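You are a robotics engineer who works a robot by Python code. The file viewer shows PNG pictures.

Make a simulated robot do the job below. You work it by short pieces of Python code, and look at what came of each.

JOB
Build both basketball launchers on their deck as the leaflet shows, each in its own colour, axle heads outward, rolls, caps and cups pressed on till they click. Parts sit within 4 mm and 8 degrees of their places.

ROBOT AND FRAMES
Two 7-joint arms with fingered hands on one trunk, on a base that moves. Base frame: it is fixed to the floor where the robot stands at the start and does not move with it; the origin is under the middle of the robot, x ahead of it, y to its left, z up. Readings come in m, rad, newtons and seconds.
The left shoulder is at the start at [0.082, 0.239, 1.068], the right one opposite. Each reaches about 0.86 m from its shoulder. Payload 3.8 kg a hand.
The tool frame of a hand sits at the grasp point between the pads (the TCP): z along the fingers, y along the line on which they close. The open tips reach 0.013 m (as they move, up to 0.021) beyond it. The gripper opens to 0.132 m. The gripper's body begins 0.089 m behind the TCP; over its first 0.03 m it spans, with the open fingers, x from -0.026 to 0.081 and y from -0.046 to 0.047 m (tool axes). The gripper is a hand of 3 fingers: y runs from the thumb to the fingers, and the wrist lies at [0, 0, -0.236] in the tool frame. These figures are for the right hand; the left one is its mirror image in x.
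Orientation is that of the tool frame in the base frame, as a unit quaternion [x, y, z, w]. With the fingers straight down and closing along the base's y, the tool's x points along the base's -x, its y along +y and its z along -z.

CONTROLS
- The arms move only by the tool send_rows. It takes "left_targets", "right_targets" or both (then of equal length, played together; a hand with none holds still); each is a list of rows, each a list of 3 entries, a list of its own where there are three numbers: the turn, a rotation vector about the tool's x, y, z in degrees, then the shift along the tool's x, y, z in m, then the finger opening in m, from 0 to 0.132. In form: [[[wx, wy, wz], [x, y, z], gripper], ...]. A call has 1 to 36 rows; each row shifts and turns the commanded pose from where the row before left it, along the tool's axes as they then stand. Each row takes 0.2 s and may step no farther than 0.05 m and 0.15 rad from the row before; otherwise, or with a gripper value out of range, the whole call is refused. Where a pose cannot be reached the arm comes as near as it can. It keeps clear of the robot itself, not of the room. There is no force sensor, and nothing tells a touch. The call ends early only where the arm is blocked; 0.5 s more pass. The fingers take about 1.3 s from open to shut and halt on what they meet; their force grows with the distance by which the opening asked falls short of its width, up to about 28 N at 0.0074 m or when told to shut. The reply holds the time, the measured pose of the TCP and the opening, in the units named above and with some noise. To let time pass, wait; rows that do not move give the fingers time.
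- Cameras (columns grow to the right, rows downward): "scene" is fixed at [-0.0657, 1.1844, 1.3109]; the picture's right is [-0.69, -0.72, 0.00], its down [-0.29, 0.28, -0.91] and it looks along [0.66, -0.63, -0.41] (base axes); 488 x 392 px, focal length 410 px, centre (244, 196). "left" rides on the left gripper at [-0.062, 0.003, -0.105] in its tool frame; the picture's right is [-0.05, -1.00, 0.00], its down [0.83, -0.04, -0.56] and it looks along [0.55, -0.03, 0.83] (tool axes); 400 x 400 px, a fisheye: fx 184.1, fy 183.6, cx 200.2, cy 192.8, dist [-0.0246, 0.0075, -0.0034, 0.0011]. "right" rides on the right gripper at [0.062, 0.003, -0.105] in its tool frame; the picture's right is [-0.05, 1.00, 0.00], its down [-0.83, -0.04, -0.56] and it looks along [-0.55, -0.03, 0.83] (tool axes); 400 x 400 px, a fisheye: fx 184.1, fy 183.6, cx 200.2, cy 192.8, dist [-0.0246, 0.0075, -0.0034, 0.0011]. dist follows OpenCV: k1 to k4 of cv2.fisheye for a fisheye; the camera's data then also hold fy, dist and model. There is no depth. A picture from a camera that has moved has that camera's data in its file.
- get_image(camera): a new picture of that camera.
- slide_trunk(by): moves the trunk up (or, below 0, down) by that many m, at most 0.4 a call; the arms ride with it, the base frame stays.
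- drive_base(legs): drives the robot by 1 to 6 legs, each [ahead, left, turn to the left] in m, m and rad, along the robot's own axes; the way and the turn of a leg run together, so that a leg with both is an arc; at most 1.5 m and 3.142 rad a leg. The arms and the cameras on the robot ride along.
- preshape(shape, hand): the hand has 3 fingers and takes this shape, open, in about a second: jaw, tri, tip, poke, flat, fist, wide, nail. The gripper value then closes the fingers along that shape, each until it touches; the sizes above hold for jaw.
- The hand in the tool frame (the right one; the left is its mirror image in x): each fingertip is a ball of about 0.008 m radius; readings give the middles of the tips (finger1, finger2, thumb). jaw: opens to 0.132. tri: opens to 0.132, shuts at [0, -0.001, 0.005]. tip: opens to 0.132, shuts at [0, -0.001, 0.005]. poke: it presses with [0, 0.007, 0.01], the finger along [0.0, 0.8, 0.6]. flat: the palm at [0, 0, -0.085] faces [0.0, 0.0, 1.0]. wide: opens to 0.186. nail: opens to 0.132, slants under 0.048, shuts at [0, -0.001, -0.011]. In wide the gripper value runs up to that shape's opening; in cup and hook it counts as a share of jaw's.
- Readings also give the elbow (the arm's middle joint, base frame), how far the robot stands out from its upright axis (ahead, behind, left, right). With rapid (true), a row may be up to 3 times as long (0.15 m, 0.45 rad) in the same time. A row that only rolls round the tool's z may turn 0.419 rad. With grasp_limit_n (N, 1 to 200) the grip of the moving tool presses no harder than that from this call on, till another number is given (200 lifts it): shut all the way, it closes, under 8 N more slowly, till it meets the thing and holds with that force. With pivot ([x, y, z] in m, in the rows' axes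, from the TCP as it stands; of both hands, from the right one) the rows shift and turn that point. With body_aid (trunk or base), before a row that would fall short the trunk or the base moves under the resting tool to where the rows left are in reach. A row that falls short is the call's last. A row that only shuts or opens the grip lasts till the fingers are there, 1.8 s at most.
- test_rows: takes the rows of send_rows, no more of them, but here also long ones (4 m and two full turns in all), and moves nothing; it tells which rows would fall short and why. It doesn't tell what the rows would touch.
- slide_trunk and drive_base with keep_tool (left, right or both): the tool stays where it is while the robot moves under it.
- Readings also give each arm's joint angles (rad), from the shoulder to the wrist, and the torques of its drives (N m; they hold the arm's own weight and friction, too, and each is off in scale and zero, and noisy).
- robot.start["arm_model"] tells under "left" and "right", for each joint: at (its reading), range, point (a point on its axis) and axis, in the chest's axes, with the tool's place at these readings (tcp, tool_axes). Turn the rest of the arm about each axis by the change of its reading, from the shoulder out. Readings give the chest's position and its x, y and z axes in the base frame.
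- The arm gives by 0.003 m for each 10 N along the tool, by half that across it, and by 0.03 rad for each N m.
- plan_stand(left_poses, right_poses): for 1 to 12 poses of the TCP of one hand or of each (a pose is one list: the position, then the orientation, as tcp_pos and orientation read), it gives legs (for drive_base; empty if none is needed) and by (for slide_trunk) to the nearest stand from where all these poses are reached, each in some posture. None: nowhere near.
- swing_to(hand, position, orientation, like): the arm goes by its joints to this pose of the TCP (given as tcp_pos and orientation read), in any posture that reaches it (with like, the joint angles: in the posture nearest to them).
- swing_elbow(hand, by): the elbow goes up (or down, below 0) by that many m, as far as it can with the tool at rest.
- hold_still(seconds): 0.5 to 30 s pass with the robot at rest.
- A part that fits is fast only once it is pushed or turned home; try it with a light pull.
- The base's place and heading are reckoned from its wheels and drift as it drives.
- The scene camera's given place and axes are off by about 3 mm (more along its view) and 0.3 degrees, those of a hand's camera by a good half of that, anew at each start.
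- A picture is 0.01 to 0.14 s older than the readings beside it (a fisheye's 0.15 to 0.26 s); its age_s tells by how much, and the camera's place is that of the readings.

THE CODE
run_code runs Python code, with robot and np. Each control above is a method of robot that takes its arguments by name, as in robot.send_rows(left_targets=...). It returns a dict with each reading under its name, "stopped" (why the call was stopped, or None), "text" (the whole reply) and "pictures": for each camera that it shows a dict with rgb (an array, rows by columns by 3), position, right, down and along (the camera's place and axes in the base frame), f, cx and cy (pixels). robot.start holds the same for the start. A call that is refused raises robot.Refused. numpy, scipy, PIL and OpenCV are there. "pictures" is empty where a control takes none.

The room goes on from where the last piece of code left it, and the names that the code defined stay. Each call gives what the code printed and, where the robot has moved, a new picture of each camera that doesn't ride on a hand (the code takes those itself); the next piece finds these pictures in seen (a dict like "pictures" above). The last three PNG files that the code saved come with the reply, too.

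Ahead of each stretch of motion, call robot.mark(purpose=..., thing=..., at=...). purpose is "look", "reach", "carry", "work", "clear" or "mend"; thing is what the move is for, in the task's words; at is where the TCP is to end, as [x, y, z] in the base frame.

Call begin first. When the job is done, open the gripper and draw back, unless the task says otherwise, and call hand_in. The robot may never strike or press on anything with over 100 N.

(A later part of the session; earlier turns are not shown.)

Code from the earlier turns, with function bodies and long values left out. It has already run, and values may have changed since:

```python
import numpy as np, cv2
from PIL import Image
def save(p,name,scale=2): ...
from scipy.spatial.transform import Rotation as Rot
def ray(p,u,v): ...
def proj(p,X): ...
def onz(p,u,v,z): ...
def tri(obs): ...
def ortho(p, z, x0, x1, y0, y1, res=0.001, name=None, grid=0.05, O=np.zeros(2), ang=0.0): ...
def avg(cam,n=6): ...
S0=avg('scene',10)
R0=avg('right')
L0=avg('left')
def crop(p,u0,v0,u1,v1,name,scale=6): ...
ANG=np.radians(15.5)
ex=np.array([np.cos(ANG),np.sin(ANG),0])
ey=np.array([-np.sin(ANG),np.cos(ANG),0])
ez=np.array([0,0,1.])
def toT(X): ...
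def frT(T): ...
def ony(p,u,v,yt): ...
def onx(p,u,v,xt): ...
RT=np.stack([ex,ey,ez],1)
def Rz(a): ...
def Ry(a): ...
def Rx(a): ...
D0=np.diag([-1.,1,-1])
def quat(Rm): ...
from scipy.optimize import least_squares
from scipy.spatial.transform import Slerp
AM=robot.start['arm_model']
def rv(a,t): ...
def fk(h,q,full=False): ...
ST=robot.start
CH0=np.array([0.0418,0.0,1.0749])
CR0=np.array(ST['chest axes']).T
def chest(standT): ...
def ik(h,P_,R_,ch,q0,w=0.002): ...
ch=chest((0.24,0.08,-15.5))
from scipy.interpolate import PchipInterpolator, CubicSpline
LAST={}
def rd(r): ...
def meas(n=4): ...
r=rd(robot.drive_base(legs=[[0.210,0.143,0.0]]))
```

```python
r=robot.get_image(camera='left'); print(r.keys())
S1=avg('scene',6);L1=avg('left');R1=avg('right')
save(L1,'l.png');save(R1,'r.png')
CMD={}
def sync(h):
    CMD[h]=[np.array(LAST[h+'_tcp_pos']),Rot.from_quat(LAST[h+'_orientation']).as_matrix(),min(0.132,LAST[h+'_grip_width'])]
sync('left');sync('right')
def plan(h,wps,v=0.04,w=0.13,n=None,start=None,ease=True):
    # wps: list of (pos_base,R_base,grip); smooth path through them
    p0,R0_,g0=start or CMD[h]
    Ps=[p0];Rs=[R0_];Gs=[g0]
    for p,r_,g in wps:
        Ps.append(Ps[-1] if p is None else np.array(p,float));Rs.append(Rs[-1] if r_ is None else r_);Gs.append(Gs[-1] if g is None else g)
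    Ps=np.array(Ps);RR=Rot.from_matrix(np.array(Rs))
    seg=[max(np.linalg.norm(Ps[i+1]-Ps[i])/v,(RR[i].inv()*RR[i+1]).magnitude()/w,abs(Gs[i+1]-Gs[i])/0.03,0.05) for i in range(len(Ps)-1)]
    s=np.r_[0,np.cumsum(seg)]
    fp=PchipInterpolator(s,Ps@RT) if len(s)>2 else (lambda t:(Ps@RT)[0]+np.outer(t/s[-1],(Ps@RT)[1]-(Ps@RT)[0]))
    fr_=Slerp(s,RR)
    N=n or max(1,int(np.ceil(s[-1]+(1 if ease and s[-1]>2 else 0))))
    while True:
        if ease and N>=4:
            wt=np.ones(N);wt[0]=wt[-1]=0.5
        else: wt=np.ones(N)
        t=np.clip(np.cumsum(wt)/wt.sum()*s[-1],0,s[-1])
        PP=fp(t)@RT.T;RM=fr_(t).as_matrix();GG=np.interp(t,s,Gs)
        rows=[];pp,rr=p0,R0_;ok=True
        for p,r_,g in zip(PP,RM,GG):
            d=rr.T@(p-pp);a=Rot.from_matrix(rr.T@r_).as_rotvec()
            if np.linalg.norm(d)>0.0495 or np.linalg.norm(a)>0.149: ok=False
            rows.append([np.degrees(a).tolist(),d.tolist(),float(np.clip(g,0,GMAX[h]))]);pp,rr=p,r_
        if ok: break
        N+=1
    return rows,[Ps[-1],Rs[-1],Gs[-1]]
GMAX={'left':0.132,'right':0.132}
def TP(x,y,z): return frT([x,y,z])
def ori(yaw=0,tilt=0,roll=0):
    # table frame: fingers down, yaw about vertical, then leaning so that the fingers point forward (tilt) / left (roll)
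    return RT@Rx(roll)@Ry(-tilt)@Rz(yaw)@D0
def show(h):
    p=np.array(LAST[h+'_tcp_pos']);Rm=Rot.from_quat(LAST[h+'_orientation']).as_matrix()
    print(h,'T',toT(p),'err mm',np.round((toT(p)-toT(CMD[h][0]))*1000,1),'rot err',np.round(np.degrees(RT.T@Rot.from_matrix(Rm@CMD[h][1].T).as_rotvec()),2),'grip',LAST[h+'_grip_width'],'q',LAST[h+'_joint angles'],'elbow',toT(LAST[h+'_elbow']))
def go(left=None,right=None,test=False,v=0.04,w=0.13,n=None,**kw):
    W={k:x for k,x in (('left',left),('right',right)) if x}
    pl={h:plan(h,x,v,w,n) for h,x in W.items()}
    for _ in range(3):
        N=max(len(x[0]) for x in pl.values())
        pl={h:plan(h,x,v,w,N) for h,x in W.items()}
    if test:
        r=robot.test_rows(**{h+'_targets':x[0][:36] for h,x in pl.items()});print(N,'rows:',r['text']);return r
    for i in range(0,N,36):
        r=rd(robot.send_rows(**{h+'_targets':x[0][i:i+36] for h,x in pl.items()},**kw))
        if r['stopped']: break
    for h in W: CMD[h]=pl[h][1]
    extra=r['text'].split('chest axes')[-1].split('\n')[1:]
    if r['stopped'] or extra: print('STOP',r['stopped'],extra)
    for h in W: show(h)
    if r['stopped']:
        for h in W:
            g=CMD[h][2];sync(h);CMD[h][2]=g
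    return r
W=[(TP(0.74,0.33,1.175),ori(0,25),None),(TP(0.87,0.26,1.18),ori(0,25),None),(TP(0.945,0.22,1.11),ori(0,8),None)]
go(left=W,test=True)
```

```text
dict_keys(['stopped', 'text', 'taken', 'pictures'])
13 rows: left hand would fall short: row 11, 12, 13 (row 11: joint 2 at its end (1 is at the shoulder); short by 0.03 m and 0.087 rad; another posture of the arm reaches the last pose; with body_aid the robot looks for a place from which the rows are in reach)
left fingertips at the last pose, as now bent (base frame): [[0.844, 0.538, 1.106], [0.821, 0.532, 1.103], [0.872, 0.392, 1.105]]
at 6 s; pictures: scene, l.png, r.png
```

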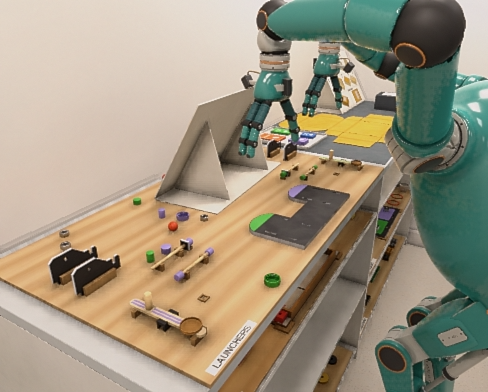

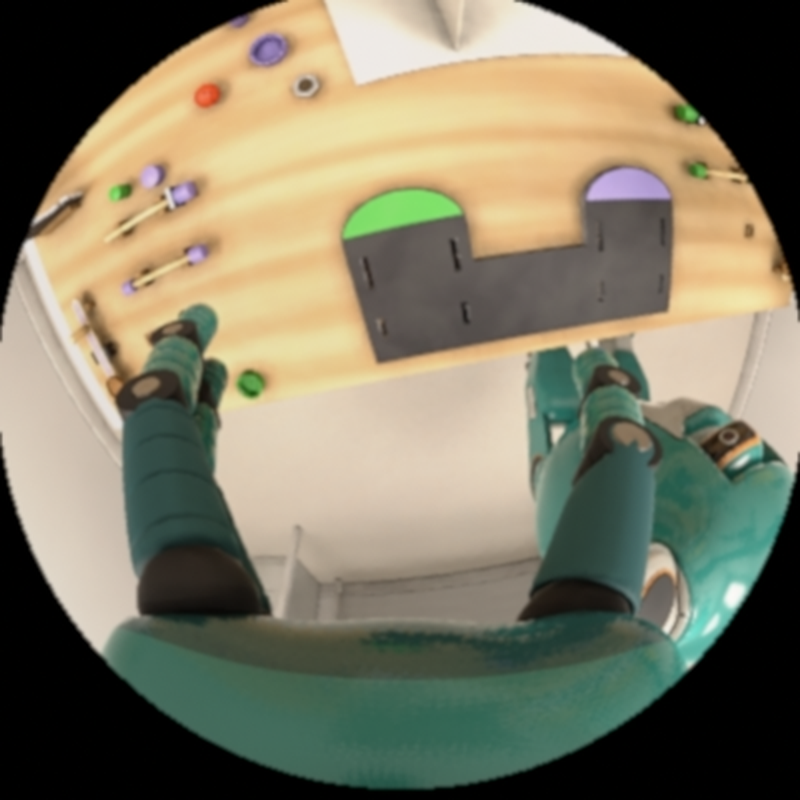

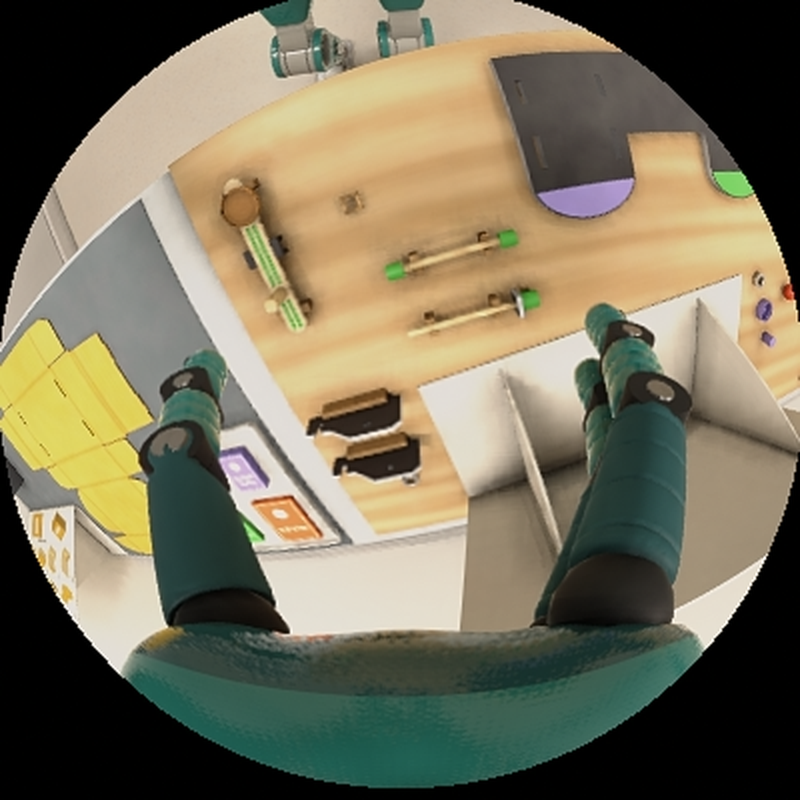

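```python
def chnow(): return np.array(LAST['chest position']),np.array(LAST['chest axes']).T
rng=np.random.default_rng(0)
def sols(h,P_,R_,ch,n=40,top=6):
    rg=np.array(AM[h]['range']);out=[]
    for _ in range(n):
        q0=rng.uniform(rg[:,0],rg[:,1])
        q,e,a,el=ik(h,P_,R_,ch,q0,w=0.0005)
        if e<0.001 and a<0.3:
            mg=np.min(np.minimum(q-rg[:,0],rg[:,1]-q));out.append((mg,q,el))
    out.sort(key=lambda x:-x[0]);keep=[]
    for o in out:
        if all(np.abs(o[1]-k[1]).max()>0.6 for k in keep): keep.append(o)
    for mg,q,el in keep[:top]: print('   margin %.2f'%mg,np.round(q,2),'elbow',np.round(el,2))
    return keep
print('view');k=sols('left',TP(0.945,0.22,1.11),ori(0,8),chnow())
chC=chest((0.21,0.33,0))
print('L deck');sols('left',TP(0.6,0.2,0.92),ori(0,0),chC)
print('L panel yaw90');sols('left',TP(0.8,0.75,0.92),ori(90,0),chC)
print('L panel yaw-90');sols('left',TP(0.8,0.75,0.92),ori(-90,0),chC)
print('R deck 180');sols('right',TP(0.6,0.4,0.92),ori(180,0),chC)
print('R deck 0');sols('right',TP(0.6,0.4,0.92),ori(0,0),chC);
```

```text
view
   margin 0.31 [ 2.58  0.44  2.14  0.61  1.02  1.7  -1.75] elbow [0.63 0.19 1.25]
   margin 0.31 [ 2.55  0.95 -2.02  0.61 -1.01  1.7  -1.2 ] elbow [0.64 0.3  1.25]
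   margin 0.18 [ 2.41  0.98 -1.53  0.61  1.74 -1.82  1.99] elbow [0.65 0.31 1.23]
   margin 0.12 [ 2.42  0.39  1.56  0.61 -1.55 -1.89  1.33] elbow [0.65 0.18 1.21]
   margin 0.10 [ 2.66  0.88 -2.47  0.6   2.5  -1.61  1.86] elbow [0.63 0.29 1.27]
   margin 0.00 [ 2.22  0.91 -0.86  0.61 -1.97  2.01 -1.17] elbow [0.67 0.3  1.19]
L deck
   margin 0.56 [ 2.4   0.41 -1.51  1.59 -1.2   1.39  0.07] elbow [0.59 0.5  1.2 ]
   margin 0.01 [ 2.96  0.23 -2.2   1.58  2.76 -0.91  2.71] elbow [0.49 0.42 1.32]
   margin 0.00 [ 2.18  0.36 -1.23  1.59  1.7  -1.65 -3.  ] elbow [0.61 0.5  1.13]
   margin 0.00 [ 2.97  0.22 -2.22  1.58 -0.36  0.9  -0.44] elbow [0.48 0.42 1.32]
   margin 0.00 [ 1.9   0.19 -0.88  1.58 -1.76  2.01  0.13] elbow [0.61 0.47 1.04]
L panel yaw90
   margin 0.51 [ 2.35  0.3   2.06  1.23 -1.91 -1.48  2.18] elbow [0.61 0.52 1.17]
   margin 0.48 [ 2.1   1.4  -1.63  1.24 -1.28  1.52  0.27] elbow [0.51 0.8  1.16]
   margin 0.27 [ 2.13  0.22  1.68  1.24  1.57  1.74 -1.01] elbow [0.62 0.52 1.11]
   margin 0.25 [ 1.71  1.34 -0.97  1.23 -1.57  1.75  0.3 ] elbow [0.51 0.81 1.1 ]
   margin 0.15 [ 1.89  1.39 -1.29  1.23  1.72 -1.64 -2.85] elbow [0.51 0.81 1.13]
   margin 0.11 [ 2.55  0.47  2.45  1.22  0.81  1.23 -0.8 ] elbow [0.59 0.56 1.24]
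L panel yaw-90
   margin 0.53 [ 2.19  1.4  -1.77  1.23  1.92 -1.48  0.25] elbow [0.51 0.8  1.17]
   margin 0.47 [2.31 0.27 1.98 1.23 1.31 1.53 2.16] elbow [0.61 0.52 1.16]
   margin 0.37 [ 2.43  0.35  2.2   1.23 -2.05 -1.38 -0.92] elbow [0.6  0.53 1.2 ]
   margin 0.30 [ 1.78  1.36 -1.09  1.23  1.63 -1.71  0.3 ] elbow [0.51 0.81 1.11]
   margin 0.16 [ 1.66  1.32 -0.87  1.23 -1.62  1.79 -2.84] elbow [0.51 0.81 1.09]
   margin 0.06 [-0.95  2.51  1.33  0.98  1.98 -1.5   0.15] elbow [0.5  0.77 1.17]
R deck 180
   margin 0.51 [ 2.26  0.57 -1.38  1.79 -1.31  1.49  0.13] elbow [0.61 0.1  1.17]
   margin 0.04 [ 2.8   0.5  -2.02  1.79  2.35 -0.97  2.96] elbow [0.53 0.15 1.31]
   margin 0.03 [ 2.05  0.5  -1.13  1.79  1.66 -1.74 -2.97] elbow [0.62 0.11 1.1 ]
R deck 0
   margin 0.57 [ 2.31  0.58 -1.44  1.8   1.87 -1.44  0.12] elbow [0.61 0.1  1.19]
   margin 0.00 [ 2.97  0.39 -2.23  1.78 -0.49  0.84  2.73] elbow [0.49 0.19 1.34]
   margin 0.00 [ 2.97  0.39 -2.23  1.78  2.65 -0.84 -0.41] elbow [0.49 0.19 1.34]
   margin 0.00 [ 2.23  0.57 -1.34  1.79 -1.34  1.53 -3.  ] elbow [0.61 0.1  1.16]
at 6 s; pictures: none, as the robot has not moved
```

```python
def simswing(h,q0,q1,ch,n=10):
    cp,cr=ch
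    for s in np.linspace(0,1,n+1):
        q=q0+(q1-q0)*s;p,r_,pts=fk(h,q,True)
        print('%.1f'%s,'tcp',np.round(toT(cp+cr@p),3),'z',np.round(RT.T@cr@r_[:,2],2),'wrist',np.round(toT(cp+cr@pts[5]),2),'elb',np.round(toT(cp+cr@pts[3]),2))
q0=np.array(LAST['left_joint angles'])
for tcp,t in [((0.76,0.33,1.19),25),((0.89,0.26,1.19),20)]:
    q1,e,a,el=ik('left',TP(*tcp),ori(0,t),chnow(),np.array([2.5,1.0,-1.8,0.9,-1.2,1.7,-1.1]));print(q1,e,a,el)
    simswing('left',q0,q1,chnow())
```

```text
[ 2.8319  1.7459 -1.5713  1.7841 -1.364   1.8953 -0.7072] 2.6032912262609835e-05 0.008463511190201528 [0.5178 0.5241 1.2268]
0.0 tcp [0.622 0.414 1.062] z [-0. -0. -1.] wrist [0.62 0.41 1.3 ] elb [0.34 0.52 1.29]
0.1 tcp [0.634 0.421 1.062] z [ 0.04 -0.06 -1.  ] wrist [0.62 0.43 1.3 ] elb [0.35 0.54 1.26]
0.2 tcp [0.648 0.423 1.061] z [ 0.07 -0.11 -0.99] wrist [0.63 0.45 1.3 ] elb [0.36 0.56 1.23]
0.3 tcp [0.664 0.42  1.061] z [ 0.1  -0.14 -0.98] wrist [0.64 0.45 1.29] elb [0.38 0.57 1.21]
0.4 tcp [0.681 0.413 1.064] z [ 0.13 -0.17 -0.98] wrist [0.65 0.45 1.29] elb [0.4  0.58 1.19]
0.5 tcp [0.699 0.401 1.07 ] z [ 0.15 -0.17 -0.97] wrist [0.66 0.44 1.3 ] elb [0.43 0.58 1.18]
0.6 tcp [0.716 0.387 1.082] z [ 0.18 -0.16 -0.97] wrist [0.67 0.43 1.31] elb [0.45 0.57 1.18]
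0.7 tcp [0.732 0.372 1.1  ] z [ 0.23 -0.14 -0.96] wrist [0.68 0.41 1.33] elb [0.47 0.57 1.18]
0.8 tcp [0.746 0.357 1.124] z [ 0.28 -0.11 -0.95] wrist [0.68 0.38 1.35] elb [0.49 0.55 1.19]
0.9 tcp [0.755 0.342 1.154] z [ 0.35 -0.06 -0.94] wrist [0.67 0.36 1.38] elb [0.51 0.54 1.21]
1.0 tcp [0.76 0.33 1.19] z [ 0.42 -0.   -0.91] wrist [0.66 0.33 1.4 ] elb [0.52 0.52 1.23]
[ 2.7324  1.302  -1.773   1.1564 -1.3194  1.7181 -0.9372] 1.4149063070536538e-05 0.005042728489315666 [0.5886 0.4106 1.2776]
0.0 tcp [0.622 0.414 1.062] z [-0. -0. -1.] wrist [0.62 0.41 1.3 ] elb [0.34 0.52 1.29]
0.1 tcp [0.652 0.423 1.059] z [ 0.05 -0.11 -0.99] wrist [0.64 0.45 1.29] elb [0.36 0.55 1.26]
0.2 tcp [0.684 0.425 1.053] z [ 0.08 -0.2  -0.98] wrist [0.67 0.47 1.28] elb [0.39 0.56 1.23]
0.3 tcp [0.717 0.418 1.047] z [ 0.09 -0.26 -0.96] wrist [0.7  0.48 1.27] elb [0.42 0.57 1.2 ]
0.4 tcp [0.751 0.404 1.043] z [ 0.09 -0.3  -0.95] wrist [0.73 0.47 1.27] elb [0.46 0.57 1.18]
0.5 tcp [0.784 0.383 1.045] z [ 0.09 -0.31 -0.95] wrist [0.76 0.46 1.27] elb [0.5  0.56 1.18]
0.6 tcp [0.814 0.358 1.053] z [ 0.1  -0.29 -0.95] wrist [0.79 0.43 1.28] elb [0.53 0.54 1.18]
0.7 tcp [0.841 0.33  1.071] z [ 0.13 -0.25 -0.96] wrist [0.81 0.39 1.3 ] elb [0.56 0.51 1.19]
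0.8 tcp [0.864 0.304 1.099] z [ 0.17 -0.18 -0.97] wrist [0.82 0.35 1.33] elb [0.58 0.48 1.21]
0.9 tcp [0.881 0.28  1.138] z [ 0.25 -0.1  -0.96] wrist [0.82 0.3  1.37] elb [0.59 0.45 1.24]
1.0 tcp [0.89 0.26 1.19] z [ 0.34 -0.   -0.94] wrist [0.81 0.26 1.41] elb [0.59 0.41 1.28]
at 6 s; pictures: none, as the robot has not moved
```

```python
tcp=(0.745,0.32,1.175);Rm=ori(0,35)
q1,e,a,el=ik('left',TP(*tcp),Rm,chnow(),np.array([2.6,1.4,-1.5,1.8,-1.3,1.7,-0.7]));print(q1,e,a,el)
simswing('left',q0,q1,chnow(),5)
robot.mark(purpose='look',thing='leaflet',at=TP(0.945,0.22,1.11).tolist())
r=rd(robot.swing_to(hand='left',position=TP(*tcp).tolist(),orientation=quat(Rm),like=q1.tolist()))
CMD['left']=[TP(*tcp),Rm,0.132];show('left');print(r['stopped'],LAST['chest position'])
W=[(TP(0.87,0.26,1.18),ori(0,25),None),(TP(0.945,0.22,1.11),ori(0,5),None)]
go(left=W,test=True)
L2=avg('left',3);save(L2,'l.png')
```

```text
[ 2.7054  1.8538 -1.3998  2.0445 -1.4487  1.8067 -0.5833] 8.549145823070769e-06 0.0030514245603347513 [0.5012 0.5446 1.2036]
0.0 tcp [0.622 0.414 1.062] z [-0. -0. -1.] wrist [0.62 0.41 1.3 ] elb [0.34 0.52 1.29]
0.2 tcp [0.642 0.419 1.059] z [ 0.09 -0.06 -0.99] wrist [0.62 0.43 1.29] elb [0.35 0.56 1.24]
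0.4 tcp [0.67  0.407 1.061] z [ 0.17 -0.09 -0.98] wrist [0.63 0.43 1.29] elb [0.39 0.58 1.2 ]
0.6 tcp [0.702 0.383 1.079] z [ 0.27 -0.09 -0.96] wrist [0.64 0.4  1.3 ] elb [0.43 0.58 1.18]
0.8 tcp [0.729 0.352 1.116] z [ 0.41 -0.06 -0.91] wrist [0.63 0.37 1.33] elb [0.47 0.57 1.18]
1.0 tcp [0.745 0.32  1.175] z [ 0.57 -0.   -0.82] wrist [0.61 0.32 1.37] elb [0.5  0.54 1.2 ]
left T [0.746  0.3195 1.1744] err mm [ 1.  -0.5 -0.6] rot err [ 0.01  0.14 -0.2 ] grip 0.1317 q [2.573, 1.854, -1.262, 2.042, -1.447, 1.815, -0.588] elbow [0.5015 0.5457 1.2029]
None [0.2294, 0.128, 1.0752]
8 rows: every row is in reach
left fingertips at the last pose, as now bent (base frame): [[0.844, 0.539, 1.106], [0.821, 0.533, 1.104], [0.872, 0.393, 1.106]]
at 10 s; pictures: scene, l.png
```

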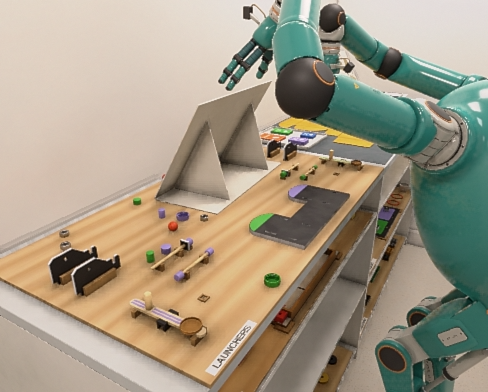

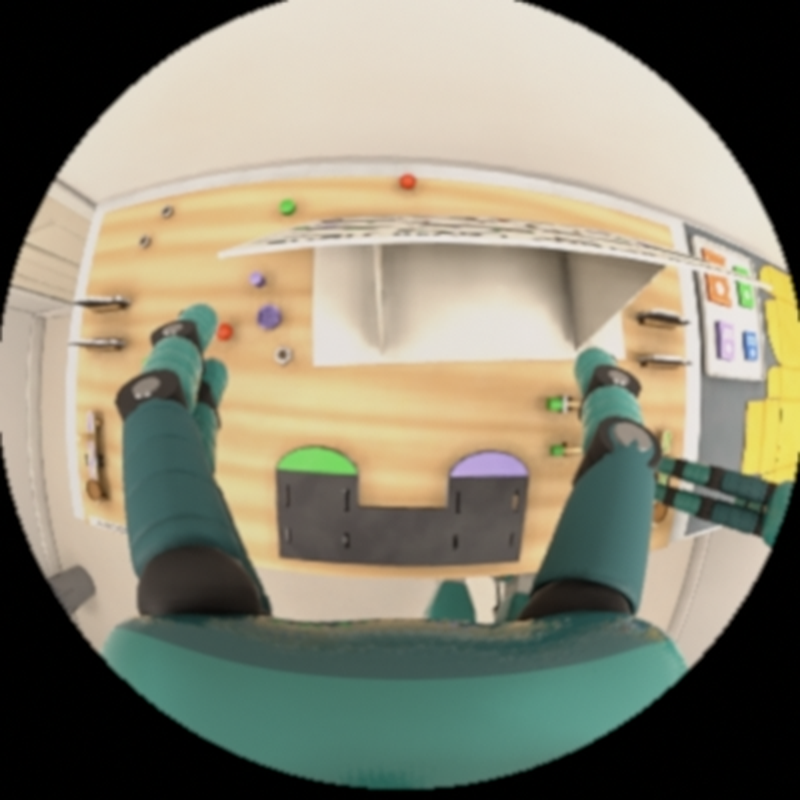

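```python
go(left=W)
L3=avg('left',10);save(L3,'l.png',3)
```

```text
left T [0.9439 0.2214 1.11  ] err mm [-1.1  1.4  0. ] rot err [-0.09  0.04 -0.2 ] grip 0.1317 q [2.396, 0.871, -1.463, 0.38, -1.48, 1.897, -1.274] elbow [0.6537 0.2765 1.2214]
at 12 s; pictures: scene, l.png
```

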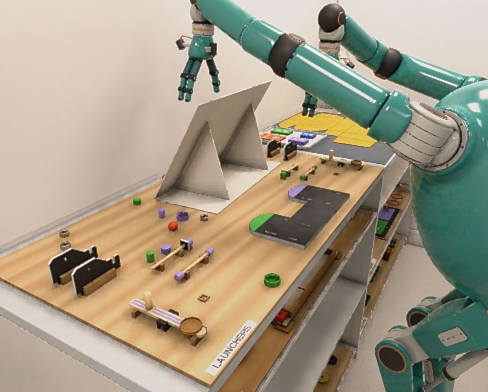

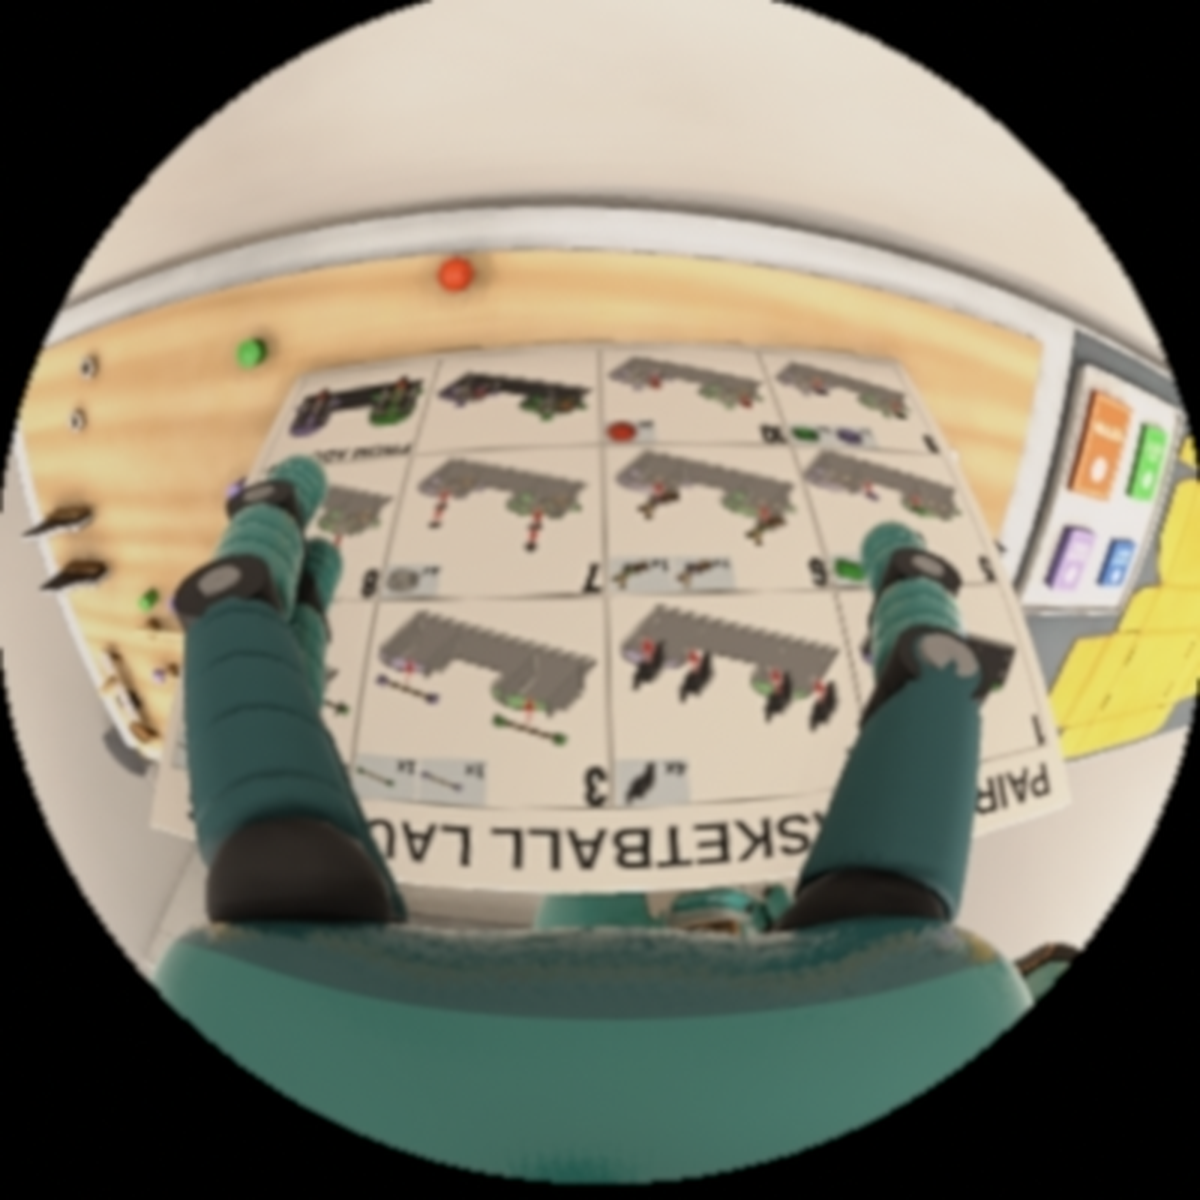

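```python
# card corners
TL,e=tri([(L3,1071/3,803/3),(S0,815/3,243/3),(L2,775/2,291/2)]);print(toT(TL),e)
TR,e=tri([(L3,153/3,827/3),(S0,596/3,318/3),(L2,218/2,255/2)]);print(toT(TR),e)
BL=onz(L3,897/3,358/3,0.862);BR=onz(L3,304/3,375/3,0.862);print(toT(BL),toT(BR))
def card(p,name,a0=0,a1=1,b0=0,b1=1,ppm=3500,sharp=0):
    Wd=np.linalg.norm(TR-TL);H=np.linalg.norm(BL-TL)
    a=np.linspace(a0,a1,int(Wd*(a1-a0)*ppm));b=np.linspace(b0,b1,int(H*(b1-b0)*ppm))
    Aa,Bb=np.meshgrid(a,b);Aa=Aa[...,None];Bb=Bb[...,None]
    X=(TL*(1-Aa)+TR*Aa)*(1-Bb)+(BL*(1-Aa)+BR*Aa)*Bb
    uv=proj(p,X).astype(np.float32)
    src=p['rgb'].astype(np.float32)
    if sharp: src=src+sharp*(src-cv2.GaussianBlur(src,(0,0),1.0))
    img=np.clip(cv2.remap(src,uv[...,0],uv[...,1],cv2.INTER_LANCZOS4),0,255).astype(np.uint8)
    Image.fromarray(img).save(name)
card(L3,'card.png',sharp=1.5)
```

```text
[ 0.8376 -0.0012  1.1236] [array([0.4, 0.7]), array([0.6, 0. ]), array([-0.8, -1.2])]
[0.8074 0.4187 1.1233] [array([-0.4, -0.1]), array([0.4, 0.2]), array([-0. , -0.5])]
[0.9896 0.0134 0.862 ] [0.9569 0.4279 0.862 ]
at 12 s; pictures: card.png
```

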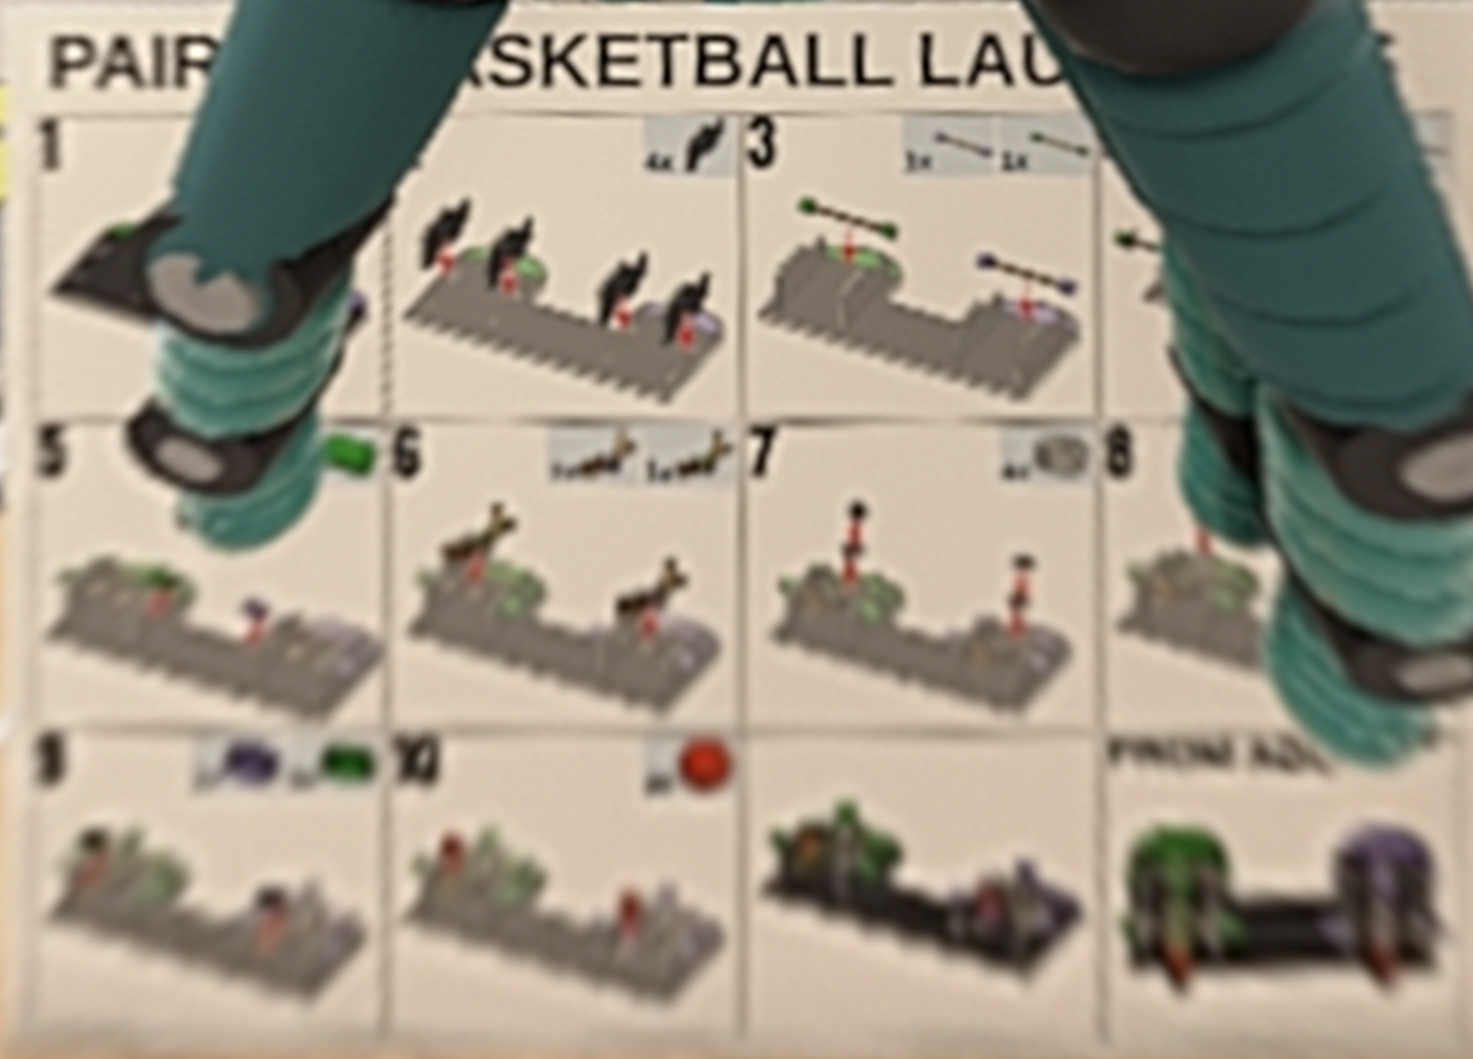

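```python
W=[(TP(0.96,0.365,1.04),ori(0,8),None)]
r=go(left=W,test=True)
if 'every row' in r['text']:
    robot.mark(purpose='look',thing='leaflet',at=W[-1][0].tolist())
    go(left=W)
    L4=avg('left',12);save(L4,'l.png',3);card(L4,'card.png',0.45,1,0,1,ppm=4500,sharp=2)
```

```text
6 rows: every row is in reach
left fingertips at the last pose, as now bent (base frame): [[0.82, 0.683, 1.037], [0.797, 0.677, 1.034], [0.848, 0.536, 1.036]]
left T [0.9605 0.3675 1.0389] err mm [ 0.5  2.5 -1.1] rot err [-0.04  0.02 -0.07] grip 0.1317 q [2.21, 1.243, -1.433, 0.691, -1.475, 1.728, -1.365] elbow [0.6451 0.3979 1.1864]
at 14 s; pictures: scene, l.png, card.png
```

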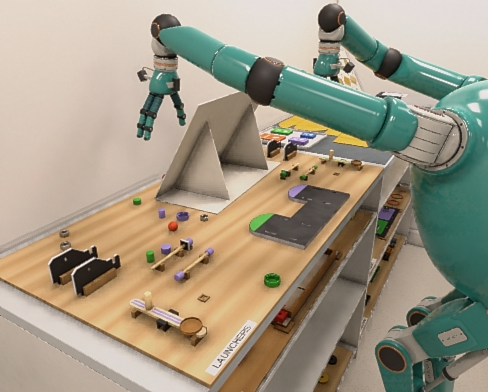

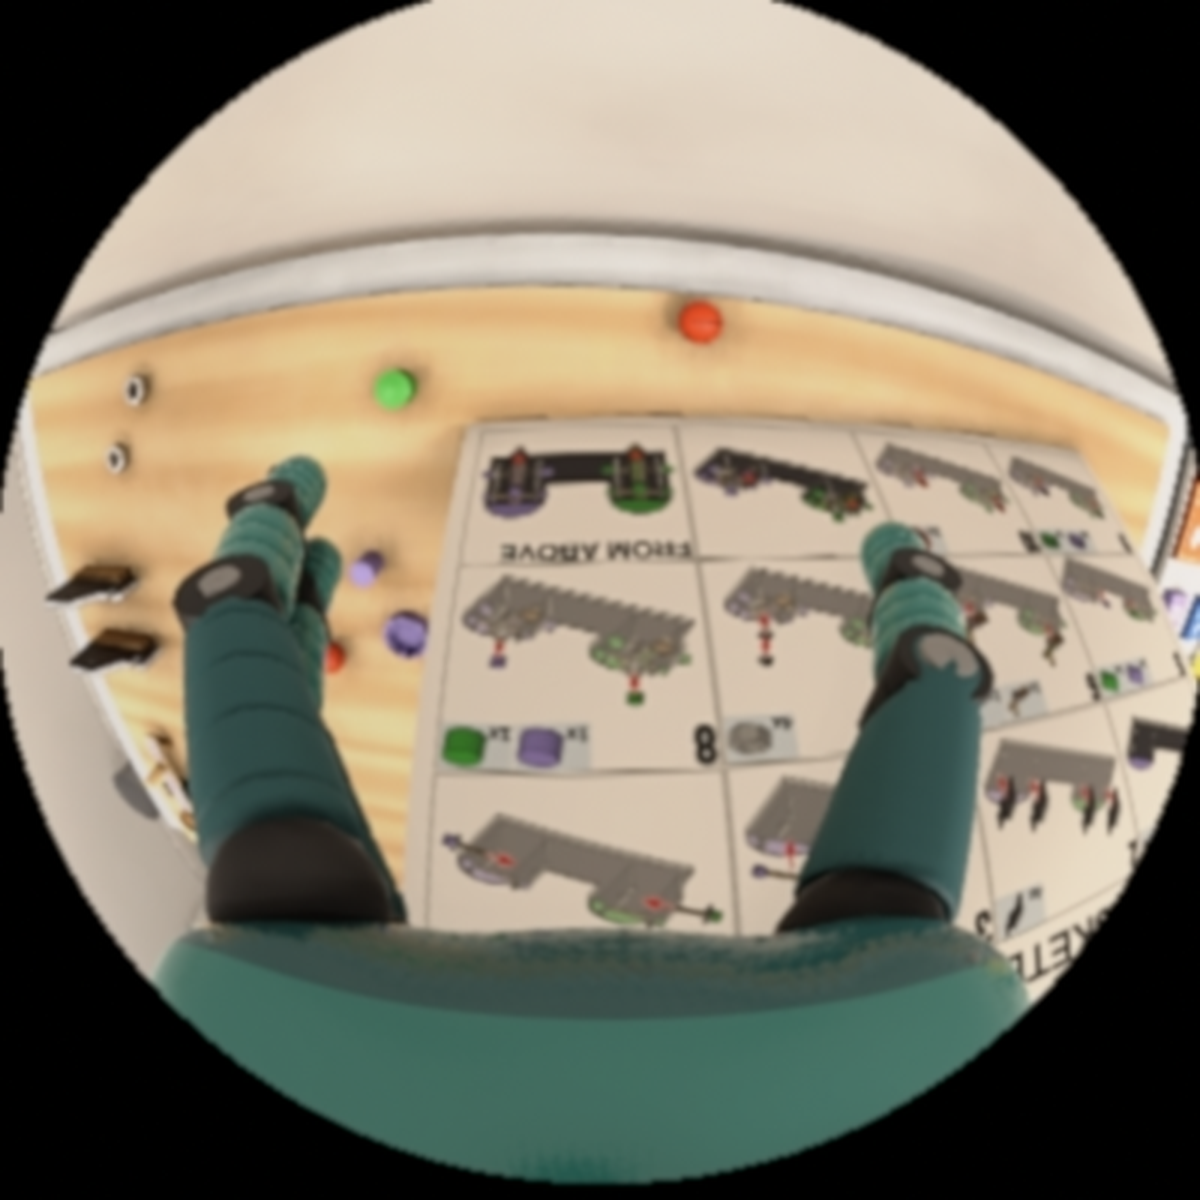

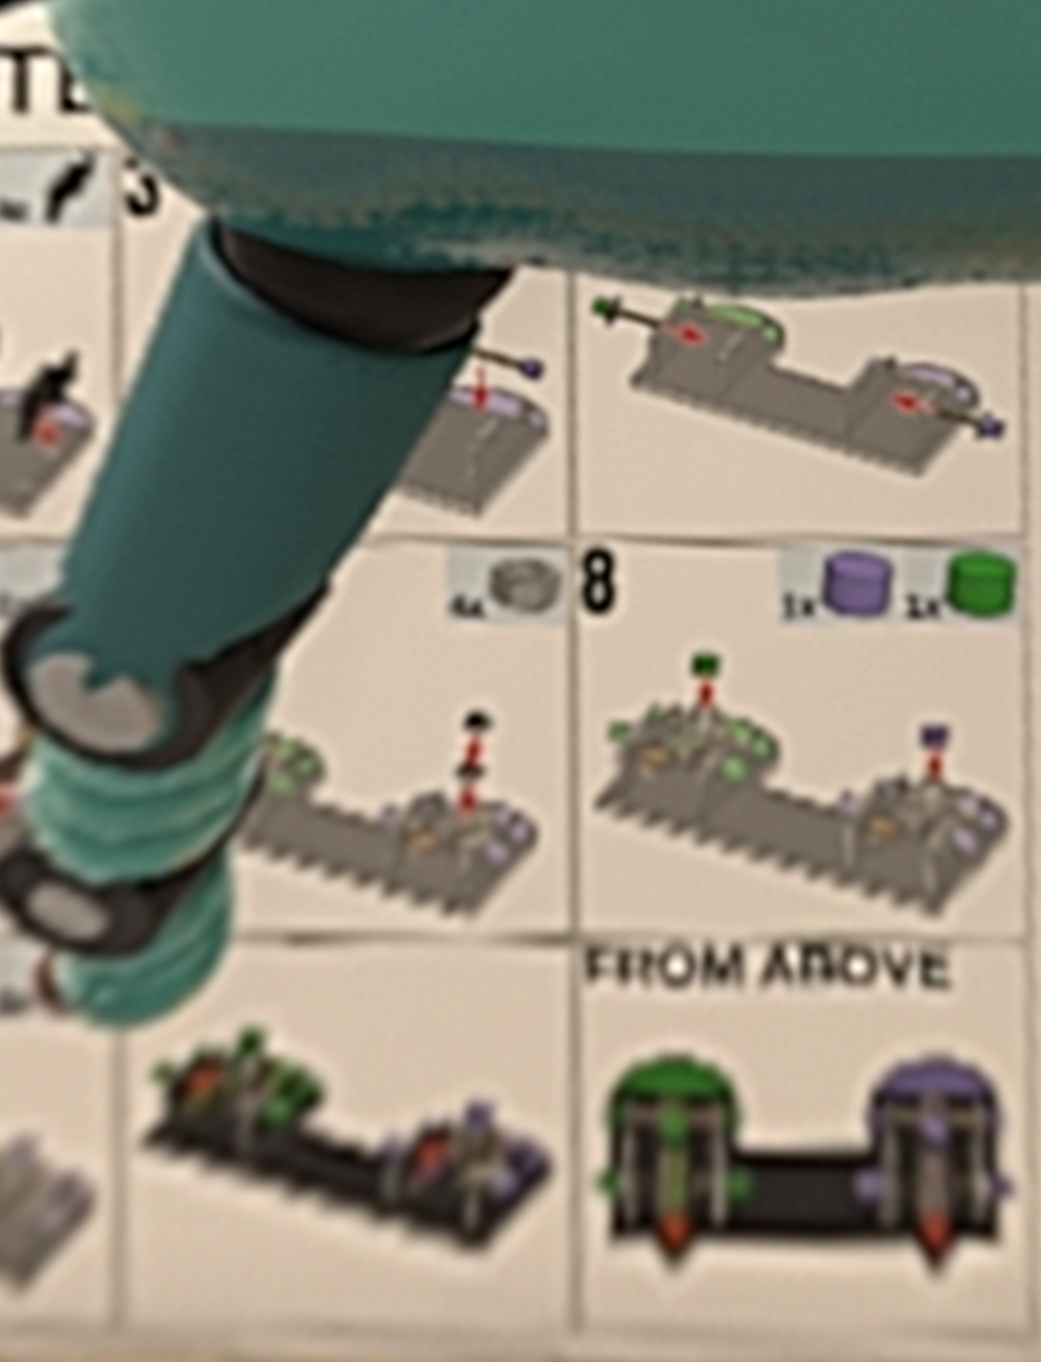

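```python
import time
def probe(h,p,Rm):
    p0,R0_,g=CMD[h]
    row=[np.degrees(Rot.from_matrix(R0_.T@Rm).as_rotvec()).tolist(),(R0_.T@(p-p0)).tolist(),g]
    return robot.test_rows(**{h+'_targets':[row]})['text'].split('\n')[0]
for x in [0.98,1.0,1.03,1.06,1.1,1.15]:
    print(x,probe('left',TP(x,0.30,0.87),ori(0,0)))
ps=[robot.get_image(camera='left')['pictures']['left'] for _ in range(8)]
print(np.std([p['position'] for p in ps],0),np.std([p['along'] for p in ps],0))
print(np.std([p['rgb'].astype(float) for p in ps],0)[100:200,150:250].mean())
Rm=Rot.from_quat(LAST['left_orientation']).as_matrix();p=ps[0]
print(Rm.T@(p['position']-np.array(LAST['left_tcp_pos'])),Rm.T@p['right'],Rm.T@p['down'],Rm.T@p['along'])
```

```text
0.98 every row is in reach
1.0 left hand would fall short: row 1 (row 1: the arm is stretched; short by 0.046 m and 0.035 rad; no clear posture reaches the last pose from here; it does with the base 0.1 m ahead and 0.0 to the left; it does with the tool turned by [0.07, -0.244, 0.0] rad about the base axes; with body_aid the robot looks for a place from which the rows are in reach)
1.03 left hand would fall short: row 1 (row 1: the arm is stretched; short by 0.11 m and 0.087 rad; no clear posture reaches the last pose from here; it does with the base 0.1 m ahead and 0.0 to the left; it does with the tool turned by [0.14, -0.506, 0.0] rad about the base axes; with body_aid the robot looks for a place from which the rows are in reach)
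1.06 left hand would fall short: row 1 (row 1: the arm is stretched; short by 0.151 m and 0.105 rad; no clear posture reaches the last pose from here; it does with the base 0.2 m ahead and 0.0 to the left; it does with the tool turned by [0.14, -0.506, 0.0] rad about the base axes; with body_aid the robot looks for a place from which the rows are in reach)
1.1 left hand would fall short: row 1 (row 1: the arm is stretched; short by 0.187 m and 0.105 rad; no clear posture reaches the last pose from here; it does with the base 0.2 m ahead and 0.0 to the left; with body_aid the robot looks for a place from which the rows are in reach)
1.15 left hand would fall short: row 1 (row 1: the arm is stretched; short by 0.228 m and 0.122 rad; no clear posture reaches the last pose from here; it does with the base 0.3 m ahead and 0.0 to the left; with body_aid the robot looks for a place from which the rows are in reach)
[0. 0. 0.] [0. 0. 0.]
4.582053569921987
[-0.0623  0.001  -0.1051] [-0.0507 -0.9987 -0.0011] [ 0.8307 -0.0415 -0.5552] [ 0.5544 -0.0291  0.8317]
at 14 s; pictures: scene
```

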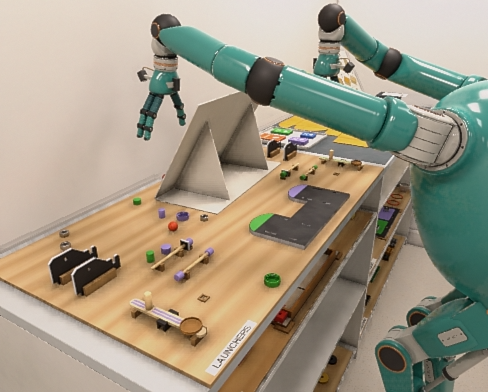

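```python
def baseT():
    x,y,hd=LAST['robot x, y, heading'];t=toT([x,y,0]);return np.array([t[0],t[1],np.degrees(hd-ANG)])
def leg(a,b):
    th=np.radians(b[2]-a[2]);d=np.array(b[:2])-np.array(a[:2]);hm=np.radians(a[2])+th/2
    k=1 if abs(th)<1e-6 else (th/2)/np.sin(th/2)
    return [float(k*(np.cos(hm)*d[0]+np.sin(hm)*d[1])),float(k*(-np.sin(hm)*d[0]+np.cos(hm)*d[1])),float(th)]
b0=baseT();print(b0)
b1=[0.203,0.19,b0[2]];b2=[0.207,0.325,0]
legs=[leg(b0,b1),leg(b1,b2)];print(legs)
robot.mark(purpose='reach',thing='side panel',at=TP(0.85,0.79,1.04).tolist())
r=rd(robot.drive_base(legs=legs));print(r['text']);print(baseT())
sync('left');sync('right');show('left');show('right')
S5=avg('scene',8);L5=avg('left',10);R5=avg('right',10)
save(L5,'l.png',3);save(R5,'r.png',3)
```

```text
[  0.2161   0.0711 -15.0416]
[[-0.04346858605887081, 0.1113904859092265, 0.0], [-0.013743507037194016, 0.13474881090375632, 0.26252603405912106]]
t: 17.1
left_tcp_pos: [0.5953, 1.0151, 1.0402]
left_orientation: [-0.269, 0.961, 0.018, 0.068]
left_grip_width: 0.1317
left_shape: jaw
left_fingertips: [[-0.012, 0.0741, 0.0057], [0.0117, 0.0747, 0.0052], [0.0001, -0.075, 0.0038]]
left_joint angles: [2.21, 1.241, -1.435, 0.688, -1.475, 1.728, -1.365]
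left_joint torques: [15.87, 1.9, 3.79, -0.51, 0.04, -0.19, -0.03]
left_elbow: [0.3102, 0.8767, 1.1823]
right_tcp_pos: [0.5079, 0.5648, 1.0626]
right_orientation: [-0.139, 0.99, 0.0, 0.0]
right_grip_width: 0.132
right_shape: jaw
right_fingertips: [[0.0124, 0.0749, 0.0051], [-0.0119, 0.0739, 0.0045], [-0.0002, -0.0757, 0.0037]]
right_joint angles: [2.244, 0.452, -0.908, 1.426, 1.744, -2.011, -0.021]
right_joint torques: [15.96, 5.67, 4.89, -0.68, 0.02, -0.03, -0.16]
right_elbow: [0.5467, 0.3015, 1.1665]
trunk travel left (down, up): [-0.374, 0.107]
robot x, y, heading: [0.1092, 0.3766, 0.28]
stands out: [0.709, 0.28, 0.566, 0.3]
chest position: [0.1511, 0.3879, 1.074]
chest axes: [[0.8579, 0.2456, -0.4514], [-0.2754, 0.9613, -0.0003], [0.4338, 0.1245, 0.8923]]
[0.2059 0.3337 0.5428]
left T [0.8449 0.8191 1.0402] err mm [0. 0. 0.] rot err [0. 0. 0.] grip 0.1317 q [2.21, 1.241, -1.435, 0.688, -1.475, 1.728, -1.365] elbow [0.5332 0.7619 1.1823]
right T [0.6404 0.4085 1.0626] err mm [0. 0. 0.] rot err [0. 0. 0.] grip 0.132 q [2.244, 0.452, -0.908, 1.426, 1.744, -2.011, -0.021] elbow [0.6074 0.1444 1.1665]
at 17 s; pictures: scene, l.png, r.png
```

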